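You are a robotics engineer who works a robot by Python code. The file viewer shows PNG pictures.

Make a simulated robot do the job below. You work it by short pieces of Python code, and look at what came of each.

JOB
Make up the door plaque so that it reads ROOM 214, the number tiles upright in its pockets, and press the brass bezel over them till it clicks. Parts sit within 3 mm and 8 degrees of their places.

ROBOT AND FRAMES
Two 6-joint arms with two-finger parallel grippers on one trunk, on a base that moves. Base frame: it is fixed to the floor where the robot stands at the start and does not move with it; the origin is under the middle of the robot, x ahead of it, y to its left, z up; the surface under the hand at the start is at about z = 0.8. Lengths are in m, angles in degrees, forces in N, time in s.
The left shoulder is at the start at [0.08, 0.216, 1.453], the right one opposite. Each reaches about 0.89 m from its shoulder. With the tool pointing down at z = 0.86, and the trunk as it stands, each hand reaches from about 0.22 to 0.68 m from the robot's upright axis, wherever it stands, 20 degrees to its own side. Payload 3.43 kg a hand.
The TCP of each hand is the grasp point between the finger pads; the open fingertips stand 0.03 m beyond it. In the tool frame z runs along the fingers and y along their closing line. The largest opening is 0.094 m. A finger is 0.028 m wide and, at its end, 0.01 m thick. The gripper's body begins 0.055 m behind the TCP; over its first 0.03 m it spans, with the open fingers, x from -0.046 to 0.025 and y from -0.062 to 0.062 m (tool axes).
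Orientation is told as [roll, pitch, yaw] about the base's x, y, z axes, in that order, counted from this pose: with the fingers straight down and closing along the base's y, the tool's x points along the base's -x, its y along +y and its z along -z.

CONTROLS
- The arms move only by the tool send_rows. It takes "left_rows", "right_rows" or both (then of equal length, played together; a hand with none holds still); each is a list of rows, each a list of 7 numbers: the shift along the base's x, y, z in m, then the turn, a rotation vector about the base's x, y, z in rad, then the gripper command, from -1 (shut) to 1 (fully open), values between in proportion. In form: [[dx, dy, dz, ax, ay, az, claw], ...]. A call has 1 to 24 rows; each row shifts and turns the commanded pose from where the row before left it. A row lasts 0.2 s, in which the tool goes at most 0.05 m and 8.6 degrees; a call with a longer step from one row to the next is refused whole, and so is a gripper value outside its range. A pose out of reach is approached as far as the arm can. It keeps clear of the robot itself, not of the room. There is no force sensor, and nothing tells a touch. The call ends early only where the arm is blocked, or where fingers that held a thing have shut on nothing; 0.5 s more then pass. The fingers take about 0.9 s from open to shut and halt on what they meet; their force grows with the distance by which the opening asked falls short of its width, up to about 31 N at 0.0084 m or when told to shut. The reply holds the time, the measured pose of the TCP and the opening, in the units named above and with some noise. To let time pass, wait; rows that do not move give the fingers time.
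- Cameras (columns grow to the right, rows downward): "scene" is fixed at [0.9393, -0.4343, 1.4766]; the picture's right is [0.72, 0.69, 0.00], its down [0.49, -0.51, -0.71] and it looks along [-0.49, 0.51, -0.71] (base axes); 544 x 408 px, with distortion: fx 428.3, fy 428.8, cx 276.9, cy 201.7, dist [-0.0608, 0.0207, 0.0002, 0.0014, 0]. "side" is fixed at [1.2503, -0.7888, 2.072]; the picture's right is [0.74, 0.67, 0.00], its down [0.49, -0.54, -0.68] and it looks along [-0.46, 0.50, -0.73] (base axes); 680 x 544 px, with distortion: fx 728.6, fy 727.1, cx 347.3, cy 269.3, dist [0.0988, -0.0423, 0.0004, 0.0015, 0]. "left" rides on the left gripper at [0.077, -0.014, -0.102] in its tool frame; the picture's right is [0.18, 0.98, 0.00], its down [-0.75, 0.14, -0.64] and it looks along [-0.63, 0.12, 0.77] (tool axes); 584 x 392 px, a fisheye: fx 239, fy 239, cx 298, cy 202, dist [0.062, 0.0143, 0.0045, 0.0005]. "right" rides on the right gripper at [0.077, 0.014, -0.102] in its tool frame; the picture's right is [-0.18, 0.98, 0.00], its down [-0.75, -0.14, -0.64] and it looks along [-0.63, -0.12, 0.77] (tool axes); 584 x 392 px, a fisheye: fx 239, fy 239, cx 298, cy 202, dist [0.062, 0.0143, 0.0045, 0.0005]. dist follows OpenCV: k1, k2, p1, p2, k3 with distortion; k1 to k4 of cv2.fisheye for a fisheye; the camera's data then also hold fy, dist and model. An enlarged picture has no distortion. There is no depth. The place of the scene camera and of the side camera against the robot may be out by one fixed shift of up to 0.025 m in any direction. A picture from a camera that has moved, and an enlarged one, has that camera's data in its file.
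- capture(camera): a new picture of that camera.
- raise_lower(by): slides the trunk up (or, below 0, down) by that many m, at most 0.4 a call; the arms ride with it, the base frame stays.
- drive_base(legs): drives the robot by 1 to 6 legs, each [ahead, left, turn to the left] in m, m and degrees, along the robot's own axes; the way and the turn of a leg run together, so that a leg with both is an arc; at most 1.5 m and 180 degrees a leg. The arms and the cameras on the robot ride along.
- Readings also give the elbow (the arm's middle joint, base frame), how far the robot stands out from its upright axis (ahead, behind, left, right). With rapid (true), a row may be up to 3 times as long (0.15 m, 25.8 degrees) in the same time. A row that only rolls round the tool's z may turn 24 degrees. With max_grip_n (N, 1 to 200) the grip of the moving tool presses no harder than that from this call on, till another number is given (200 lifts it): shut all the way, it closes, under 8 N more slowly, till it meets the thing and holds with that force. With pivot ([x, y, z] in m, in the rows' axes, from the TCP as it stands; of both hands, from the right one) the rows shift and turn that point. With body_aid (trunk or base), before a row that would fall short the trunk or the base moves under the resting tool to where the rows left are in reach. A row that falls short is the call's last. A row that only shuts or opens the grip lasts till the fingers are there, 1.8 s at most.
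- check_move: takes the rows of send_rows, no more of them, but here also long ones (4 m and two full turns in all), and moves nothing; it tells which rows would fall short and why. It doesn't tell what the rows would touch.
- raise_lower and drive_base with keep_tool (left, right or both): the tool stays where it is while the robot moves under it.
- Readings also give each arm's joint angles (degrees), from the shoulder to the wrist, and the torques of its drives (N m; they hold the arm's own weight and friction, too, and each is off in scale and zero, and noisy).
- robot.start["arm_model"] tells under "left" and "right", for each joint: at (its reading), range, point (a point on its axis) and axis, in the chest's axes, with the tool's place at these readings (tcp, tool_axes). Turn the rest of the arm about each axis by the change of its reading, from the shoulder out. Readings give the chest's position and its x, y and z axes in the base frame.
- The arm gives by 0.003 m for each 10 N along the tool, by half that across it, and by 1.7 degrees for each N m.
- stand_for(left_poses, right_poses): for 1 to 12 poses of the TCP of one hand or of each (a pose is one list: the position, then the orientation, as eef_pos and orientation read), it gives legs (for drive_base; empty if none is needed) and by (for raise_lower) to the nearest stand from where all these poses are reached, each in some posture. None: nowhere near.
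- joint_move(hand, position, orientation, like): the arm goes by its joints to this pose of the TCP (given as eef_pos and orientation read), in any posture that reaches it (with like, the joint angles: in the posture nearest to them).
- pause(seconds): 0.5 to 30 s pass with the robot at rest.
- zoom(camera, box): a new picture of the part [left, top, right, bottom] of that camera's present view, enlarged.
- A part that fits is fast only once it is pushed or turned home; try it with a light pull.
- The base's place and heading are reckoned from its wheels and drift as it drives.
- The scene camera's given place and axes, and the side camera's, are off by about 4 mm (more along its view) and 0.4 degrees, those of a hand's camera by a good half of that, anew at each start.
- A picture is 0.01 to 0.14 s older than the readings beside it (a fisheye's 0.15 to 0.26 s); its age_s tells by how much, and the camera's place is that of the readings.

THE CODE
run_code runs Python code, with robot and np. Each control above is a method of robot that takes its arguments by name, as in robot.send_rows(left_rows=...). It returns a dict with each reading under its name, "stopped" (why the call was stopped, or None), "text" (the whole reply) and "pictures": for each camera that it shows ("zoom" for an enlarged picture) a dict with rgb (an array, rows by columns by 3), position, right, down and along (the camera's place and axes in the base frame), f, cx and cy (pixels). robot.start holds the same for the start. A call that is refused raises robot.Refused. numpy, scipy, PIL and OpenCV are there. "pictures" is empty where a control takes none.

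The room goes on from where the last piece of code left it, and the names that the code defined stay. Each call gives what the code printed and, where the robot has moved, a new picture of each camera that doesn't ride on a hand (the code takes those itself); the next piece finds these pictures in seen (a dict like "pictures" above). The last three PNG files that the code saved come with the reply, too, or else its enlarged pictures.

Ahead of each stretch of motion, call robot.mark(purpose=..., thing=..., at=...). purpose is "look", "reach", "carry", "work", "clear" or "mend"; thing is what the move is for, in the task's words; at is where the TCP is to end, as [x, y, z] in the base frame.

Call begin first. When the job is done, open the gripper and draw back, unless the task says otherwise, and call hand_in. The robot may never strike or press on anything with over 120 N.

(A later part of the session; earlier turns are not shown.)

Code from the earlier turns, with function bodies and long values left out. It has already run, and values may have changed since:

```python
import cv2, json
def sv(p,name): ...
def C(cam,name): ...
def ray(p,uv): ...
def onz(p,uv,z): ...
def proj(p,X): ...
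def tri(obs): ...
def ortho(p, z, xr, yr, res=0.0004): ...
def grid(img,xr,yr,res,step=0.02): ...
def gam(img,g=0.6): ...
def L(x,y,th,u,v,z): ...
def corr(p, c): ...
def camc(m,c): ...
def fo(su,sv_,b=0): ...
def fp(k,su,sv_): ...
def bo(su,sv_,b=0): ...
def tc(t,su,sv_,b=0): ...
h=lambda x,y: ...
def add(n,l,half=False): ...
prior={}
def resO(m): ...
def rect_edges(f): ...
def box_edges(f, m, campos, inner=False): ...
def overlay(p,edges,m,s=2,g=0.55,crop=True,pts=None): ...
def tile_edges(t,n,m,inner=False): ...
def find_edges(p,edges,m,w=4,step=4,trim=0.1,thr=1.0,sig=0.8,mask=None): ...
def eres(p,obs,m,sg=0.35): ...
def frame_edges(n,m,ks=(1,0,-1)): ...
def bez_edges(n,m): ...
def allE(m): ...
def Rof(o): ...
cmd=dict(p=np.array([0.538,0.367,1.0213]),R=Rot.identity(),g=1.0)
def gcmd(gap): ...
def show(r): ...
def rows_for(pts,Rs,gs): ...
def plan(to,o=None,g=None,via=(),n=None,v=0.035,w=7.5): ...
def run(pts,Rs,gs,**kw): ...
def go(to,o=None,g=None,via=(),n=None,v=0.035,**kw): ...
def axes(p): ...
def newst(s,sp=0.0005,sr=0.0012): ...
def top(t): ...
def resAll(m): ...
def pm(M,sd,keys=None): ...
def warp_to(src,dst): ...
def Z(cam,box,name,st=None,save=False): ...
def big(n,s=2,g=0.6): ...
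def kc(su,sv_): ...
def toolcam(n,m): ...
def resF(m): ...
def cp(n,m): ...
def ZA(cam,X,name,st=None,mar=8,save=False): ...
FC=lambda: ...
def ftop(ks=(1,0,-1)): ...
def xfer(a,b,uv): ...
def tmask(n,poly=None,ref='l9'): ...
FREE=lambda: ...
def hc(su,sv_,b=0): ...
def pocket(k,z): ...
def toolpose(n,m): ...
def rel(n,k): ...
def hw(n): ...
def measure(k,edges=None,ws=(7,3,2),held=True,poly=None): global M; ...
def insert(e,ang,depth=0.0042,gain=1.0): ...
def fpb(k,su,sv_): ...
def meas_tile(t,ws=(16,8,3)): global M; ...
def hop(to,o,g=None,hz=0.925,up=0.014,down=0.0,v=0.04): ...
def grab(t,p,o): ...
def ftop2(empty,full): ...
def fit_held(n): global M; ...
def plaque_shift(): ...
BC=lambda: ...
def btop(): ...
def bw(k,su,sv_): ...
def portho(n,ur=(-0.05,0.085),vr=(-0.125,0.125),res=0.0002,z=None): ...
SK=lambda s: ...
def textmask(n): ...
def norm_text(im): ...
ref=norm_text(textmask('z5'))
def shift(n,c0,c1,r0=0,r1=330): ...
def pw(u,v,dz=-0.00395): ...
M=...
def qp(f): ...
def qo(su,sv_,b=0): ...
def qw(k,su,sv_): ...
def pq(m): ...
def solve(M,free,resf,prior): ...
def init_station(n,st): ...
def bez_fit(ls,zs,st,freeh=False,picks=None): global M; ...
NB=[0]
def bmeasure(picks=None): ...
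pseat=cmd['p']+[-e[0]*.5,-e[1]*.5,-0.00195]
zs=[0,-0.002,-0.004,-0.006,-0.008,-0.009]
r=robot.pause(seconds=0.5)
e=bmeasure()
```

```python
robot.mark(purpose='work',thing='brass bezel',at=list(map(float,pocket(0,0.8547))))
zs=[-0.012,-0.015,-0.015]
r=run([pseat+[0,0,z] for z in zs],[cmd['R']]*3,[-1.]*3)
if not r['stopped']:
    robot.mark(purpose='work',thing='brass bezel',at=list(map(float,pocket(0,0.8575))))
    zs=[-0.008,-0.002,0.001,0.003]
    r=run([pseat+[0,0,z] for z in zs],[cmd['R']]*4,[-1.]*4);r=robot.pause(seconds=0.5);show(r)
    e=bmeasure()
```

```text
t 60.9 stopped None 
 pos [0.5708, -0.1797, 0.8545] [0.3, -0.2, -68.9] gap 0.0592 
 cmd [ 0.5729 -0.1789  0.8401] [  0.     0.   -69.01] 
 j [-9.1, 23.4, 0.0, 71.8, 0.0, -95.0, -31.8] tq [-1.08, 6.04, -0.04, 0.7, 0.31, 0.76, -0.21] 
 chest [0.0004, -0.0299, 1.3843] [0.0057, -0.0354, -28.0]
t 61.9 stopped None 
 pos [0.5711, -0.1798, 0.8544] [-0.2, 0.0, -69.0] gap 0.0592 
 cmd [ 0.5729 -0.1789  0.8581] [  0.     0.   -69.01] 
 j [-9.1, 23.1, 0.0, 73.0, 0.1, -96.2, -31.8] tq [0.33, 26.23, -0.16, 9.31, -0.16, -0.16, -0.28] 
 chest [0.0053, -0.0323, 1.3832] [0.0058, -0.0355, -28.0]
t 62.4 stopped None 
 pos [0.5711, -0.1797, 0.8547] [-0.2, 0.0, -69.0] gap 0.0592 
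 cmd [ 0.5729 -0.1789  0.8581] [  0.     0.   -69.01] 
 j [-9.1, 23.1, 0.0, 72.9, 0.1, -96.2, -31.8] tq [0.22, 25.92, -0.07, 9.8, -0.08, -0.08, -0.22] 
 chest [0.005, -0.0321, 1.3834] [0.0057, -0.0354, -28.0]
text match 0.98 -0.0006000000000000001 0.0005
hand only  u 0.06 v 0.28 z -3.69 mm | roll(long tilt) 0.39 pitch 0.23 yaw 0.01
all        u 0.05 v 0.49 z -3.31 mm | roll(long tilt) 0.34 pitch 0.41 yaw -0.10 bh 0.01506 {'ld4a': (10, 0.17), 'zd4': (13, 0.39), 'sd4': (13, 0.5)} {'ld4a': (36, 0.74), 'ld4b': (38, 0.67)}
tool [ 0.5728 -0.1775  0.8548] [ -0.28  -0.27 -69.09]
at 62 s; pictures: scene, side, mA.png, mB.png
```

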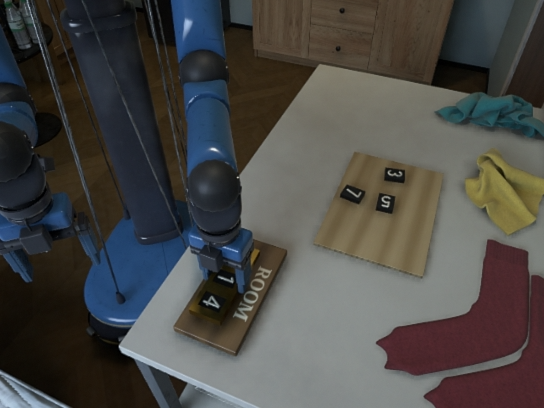

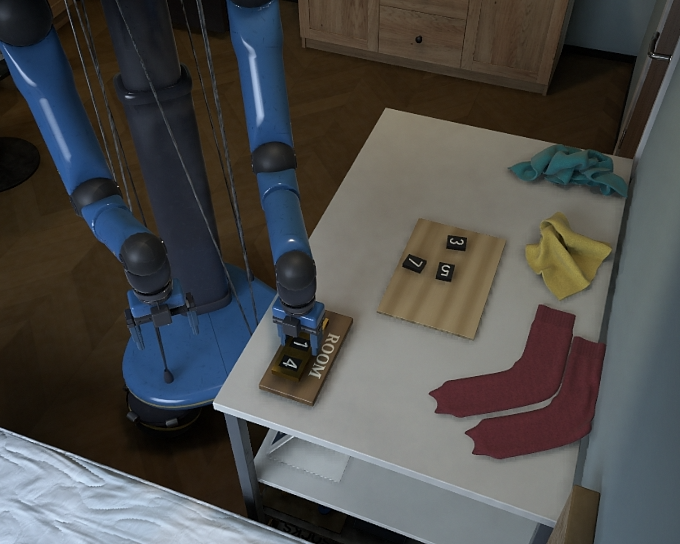

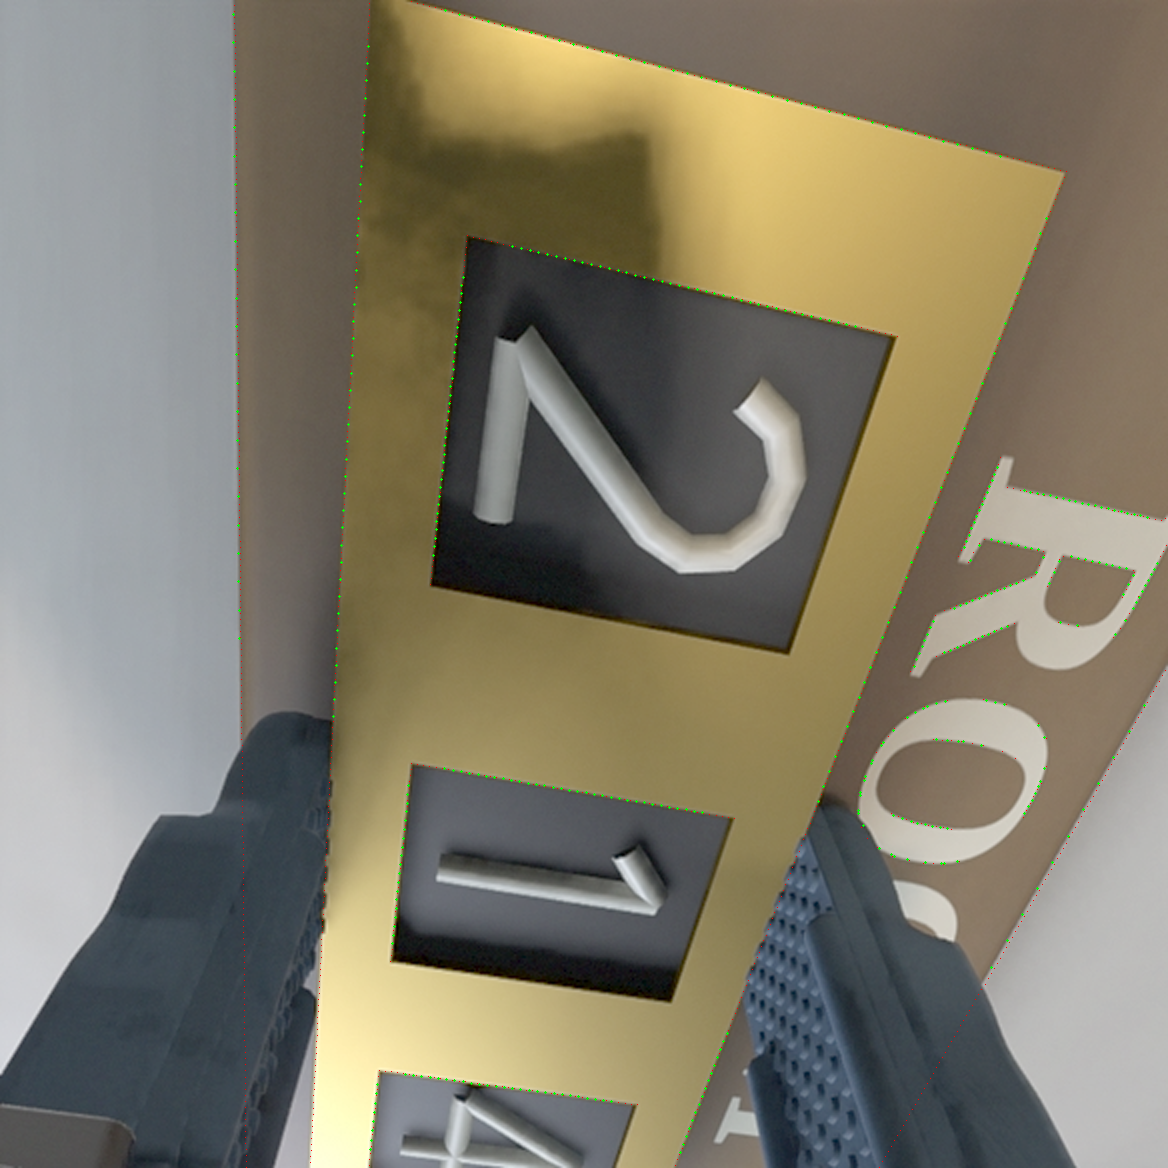

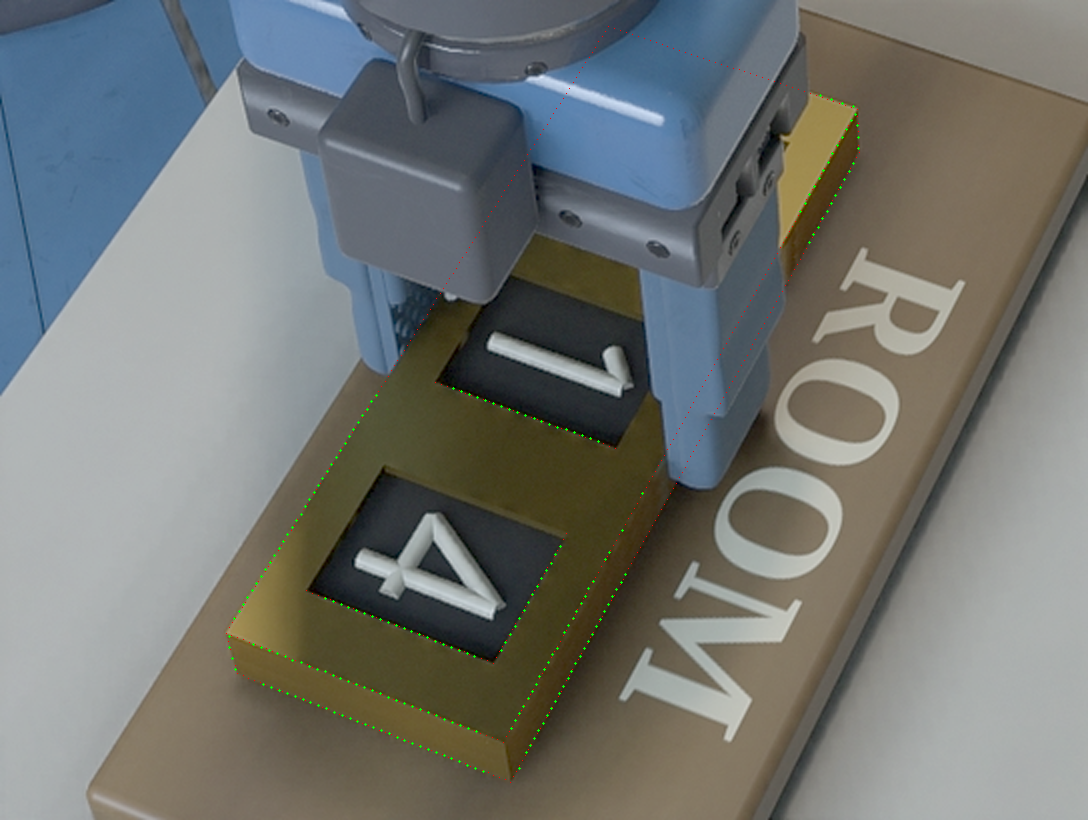

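```python
end=np.array([0.585,-0.09,0.965])
robot.mark(purpose='clear',thing='brass bezel',at=list(map(float,end)))
q=pseat+[0,0,-0.001]
r=run([q,q],[cmd['R']]*2,[-1.,1.])
sv0=dict(cmd);p1=cmd['p']+[0,0,0.02];cmd['p']=p1
pts,Rs,gs=plan(end,via=[[p1[0],p1[1],0.95]]);cmd.update(sv0)
pl=([p1]+pts,[cmd['R']]+Rs,[1.]+gs)
c=robot.check_move(left_rows=rows_for(*pl));print(c['text'])
r=run(*pl)
ZA('scene',FC(),'zf','ZZ',mar=14,save=True);ZA('side',FC(),'sf','SS',mar=14,save=True);ZA('right',FC(),'rf','R1',mar=4,save=True)
QF=box_edges(qo,M,cp('zf',M)['position'],True)+[(qw(k,-1,-1),qw(k,1,-1)) for k in (1,0,-1)]+[(qw(k,1,-1),qw(k,1,1)) for k in (1,0,-1)]
m=dict(M);m.update(q_r=0.,q_p=0.)
for w in (4,2):
    oq={n:find_edges(cp(n,m),QF,m,w=w) for n in ('zf','sf')}
    m,s_,_=solve(m,['q_u','q_z','q_a'],lambda m:np.concatenate([eres(cp(n,m),o,m) for n,o in oq.items()]),prior)
print(pq(m))
```

```text
t 63.6 stopped None 
 pos [0.571, -0.1785, 0.8531] [-0.2, 0.0, -69.0] gap 0.094 
 cmd [ 0.5729 -0.1789  0.8541] [  0.     0.   -69.01] 
 j [-9.2, 23.2, 0.0, 72.4, 0.1, -95.7, -31.7] tq [0.17, 23.56, 0.02, 7.79, -0.03, -0.18, -0.25] 
 chest [0.0056, -0.0326, 1.3823] [0.0057, -0.0354, -28.0]
left hand would fall short: row 6, 7 (row 6: joint 5 at its end (1 is at the shoulder); short by 0.015 m and 0.0 degrees; the last pose is in reach with the trunk moved by 0.05 m; with body_aid the robot looks for a place from which the rows are in reach)
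t 65.1 stopped None 
 pos [0.582, -0.1171, 0.9563] [-0.2, -0.1, -69.0] gap 0.094 
 cmd [ 0.585 -0.09   0.965] [  0.     0.   -69.01] 
 j [-2.5, 21.5, 0.0, 93.8, 0.2, -115.4, -38.4] tq [0.71, 21.55, 0.12, 8.06, -0.14, -0.18, -0.26] 
 chest [0.0058, -0.0321, 1.3823] [0.0057, -0.0354, -28.0]
u -0.93 v 0.49 z -6.14 mm | roll(long tilt) 0.00 pitch 0.00 yaw -0.14
at 65 s; pictures: scene, side, zf.png, sf.png, rf.png
```

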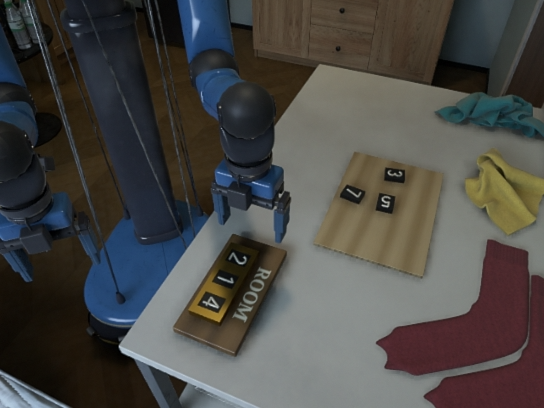

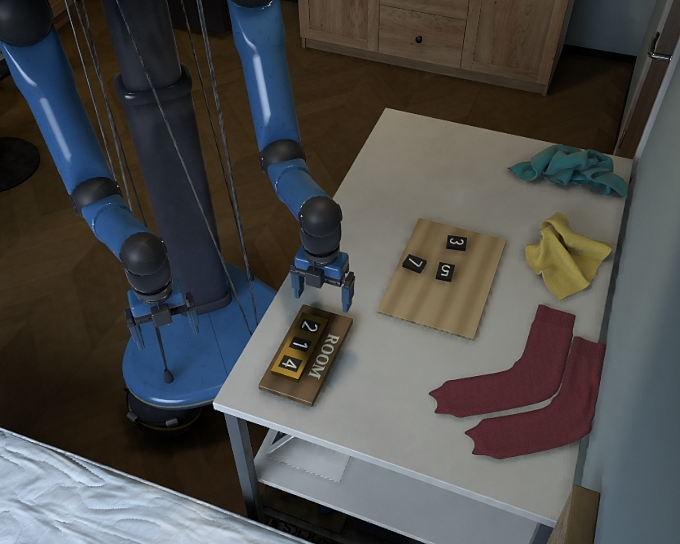

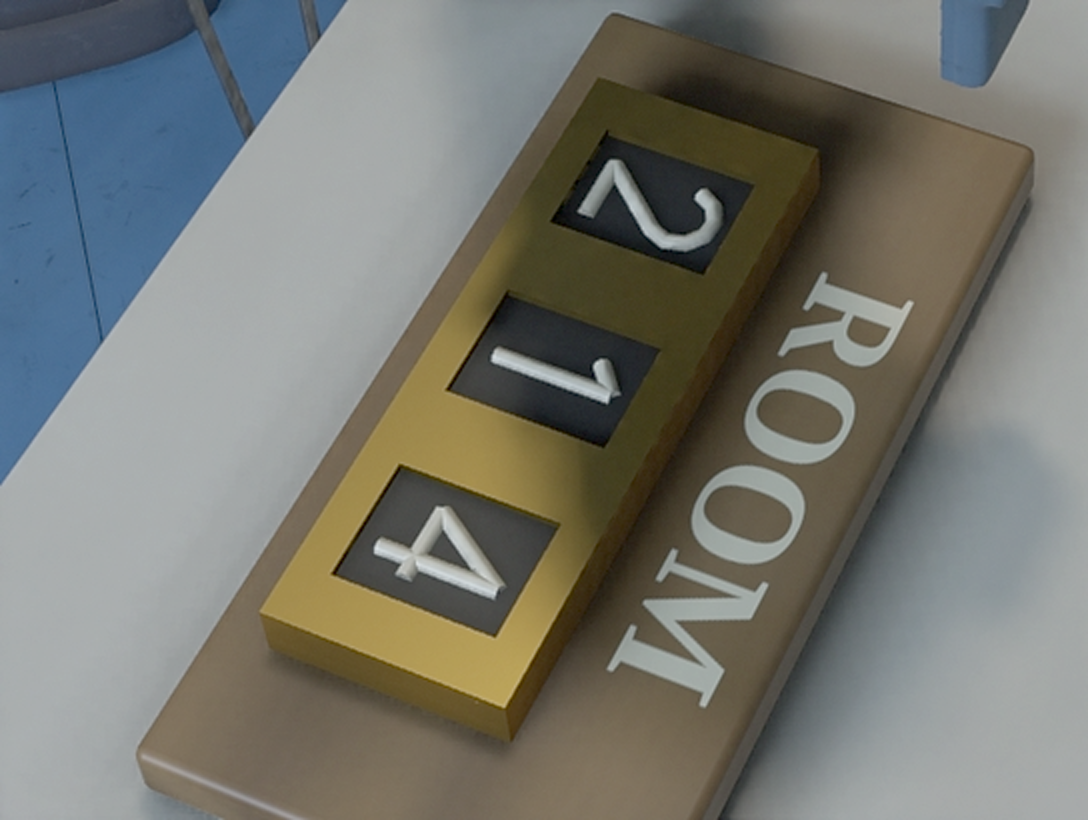

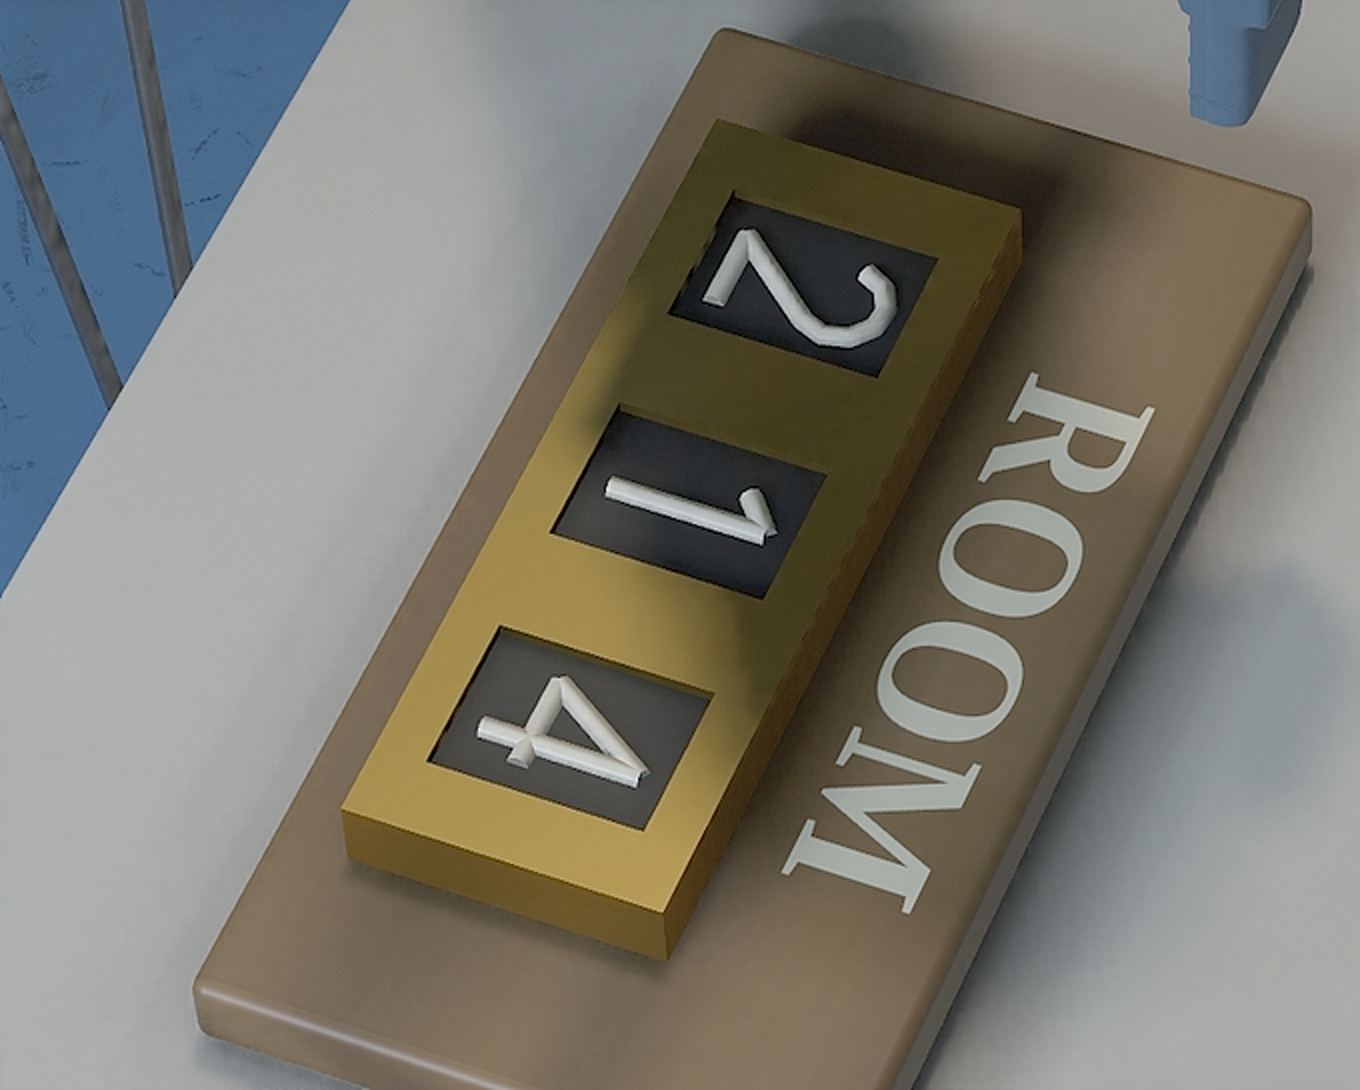

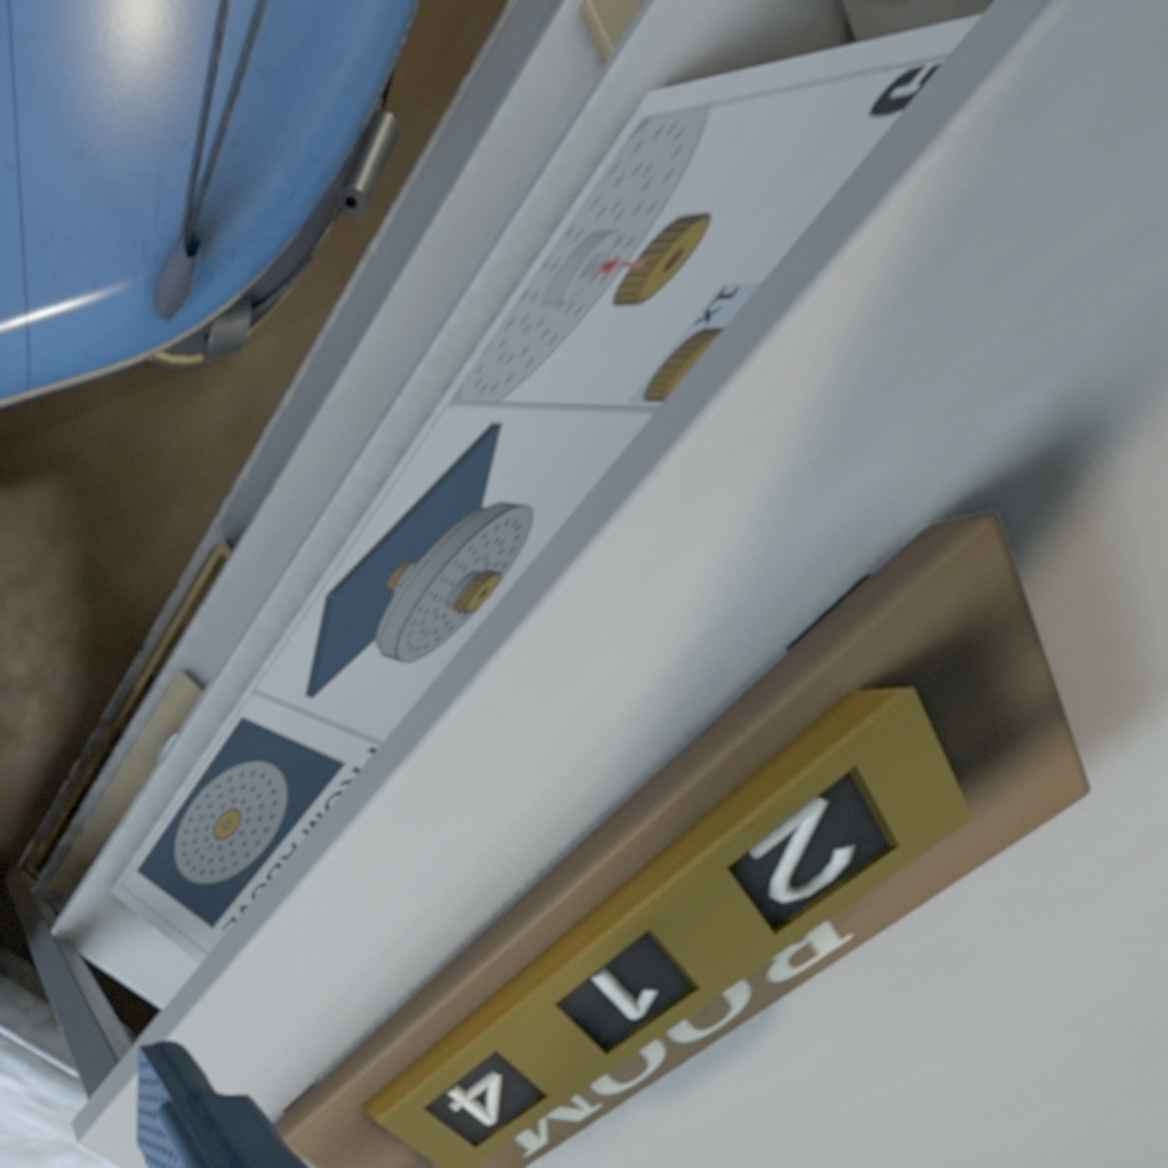

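```python
def tshift(n,c0,c1):
    a=norm_text(portho(n,ur=(0.031,0.072),vr=(-0.067,0.067),res=0.0001)[...,2].astype(np.float32))
    res=cv2.matchTemplate(a[:,c0:c1+100],ref[25:305,c0:c1],cv2.TM_CCOEFF_NORMED);_,mx,_,loc=cv2.minMaxLoc(res)
    return np.array([-(loc[1]-55)*1e-4,-(loc[0]-50)*1e-4])
a,b=tshift('zf',20,300),tshift('zf',860,1220);print(a,b,tshift('sf',20,300),tshift('sf',860,1220))
m=dict(M);w=L(0,0,M['fth'],*((a+b)/2),0);m['fx']+=w[0];m['fy']+=w[1];m['fth']+=np.degrees((b[0]-a[0])/0.088)
m.update(q_u=0.,q_v=0.0003,q_z=-0.004,q_r=0.,q_p=0.,q_a=0.)
for w in (4,2):
    oq={n:find_edges(cp(n,m),QF,m,w=w) for n in ('zf','sf')}
    m,s_,_=solve(m,['q_u','q_z','q_a'],lambda m:np.concatenate([eres(cp(n,m),o,m) for n,o in oq.items()]),prior)
print(pq(m))
Z('left',[225,50,395,230],'lf',save=True)
```

```text
[-0.0004 -0.0009] [-0.0004 -0.0009] [-0.0003 -0.0007] [-0.0004 -0.0007]
u 0.07 v 0.30 z -4.38 mm | roll(long tilt) 0.00 pitch 0.00 yaw -0.11
at 65 s; pictures: lf.png
```

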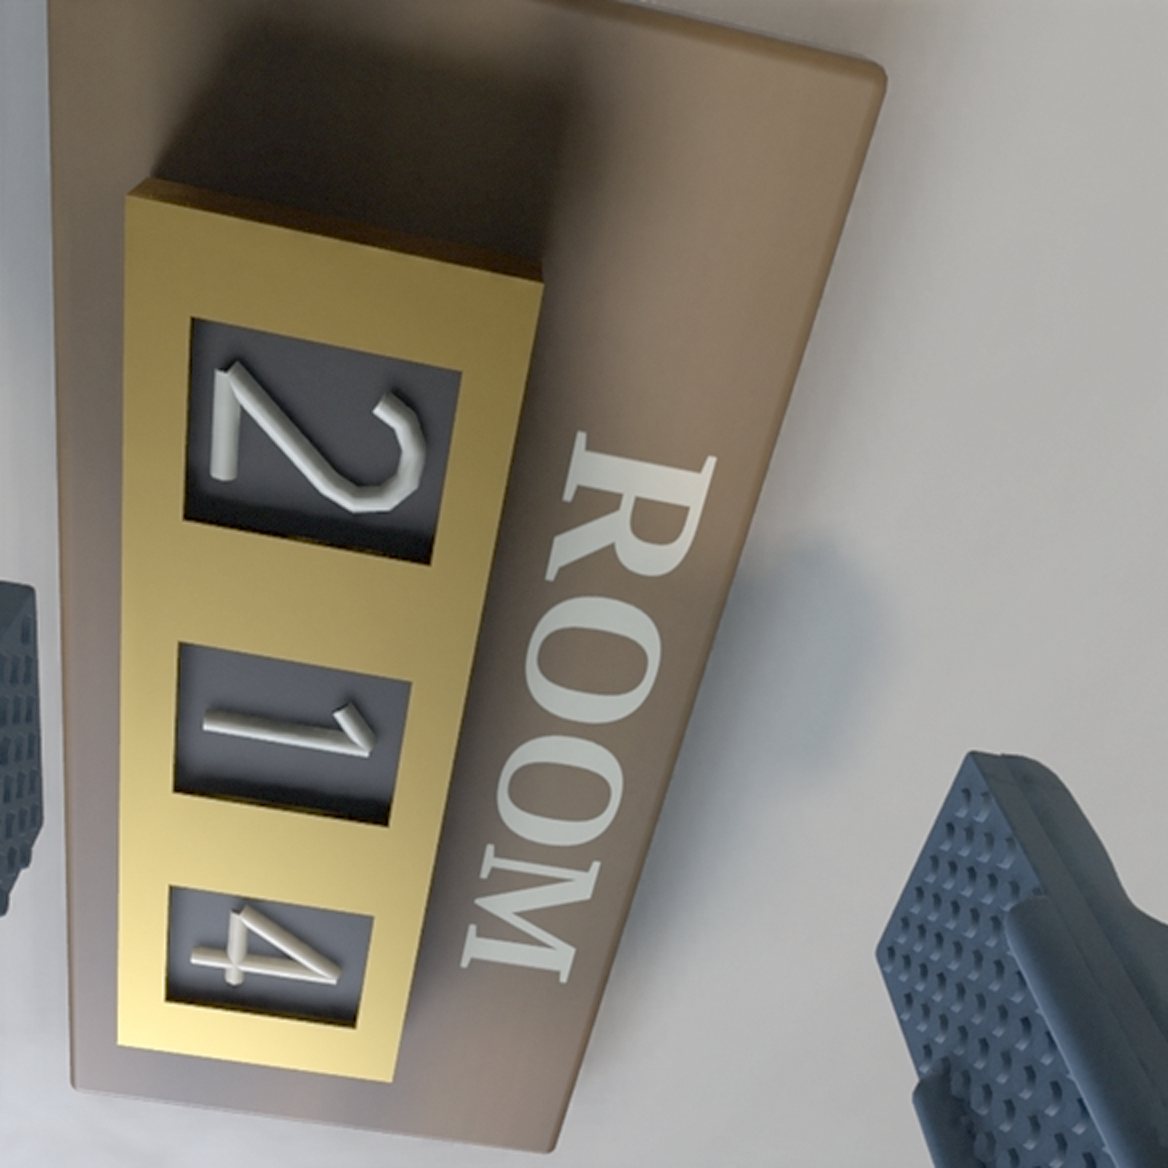

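Request:
hand_in()

```text
Handed in.
```

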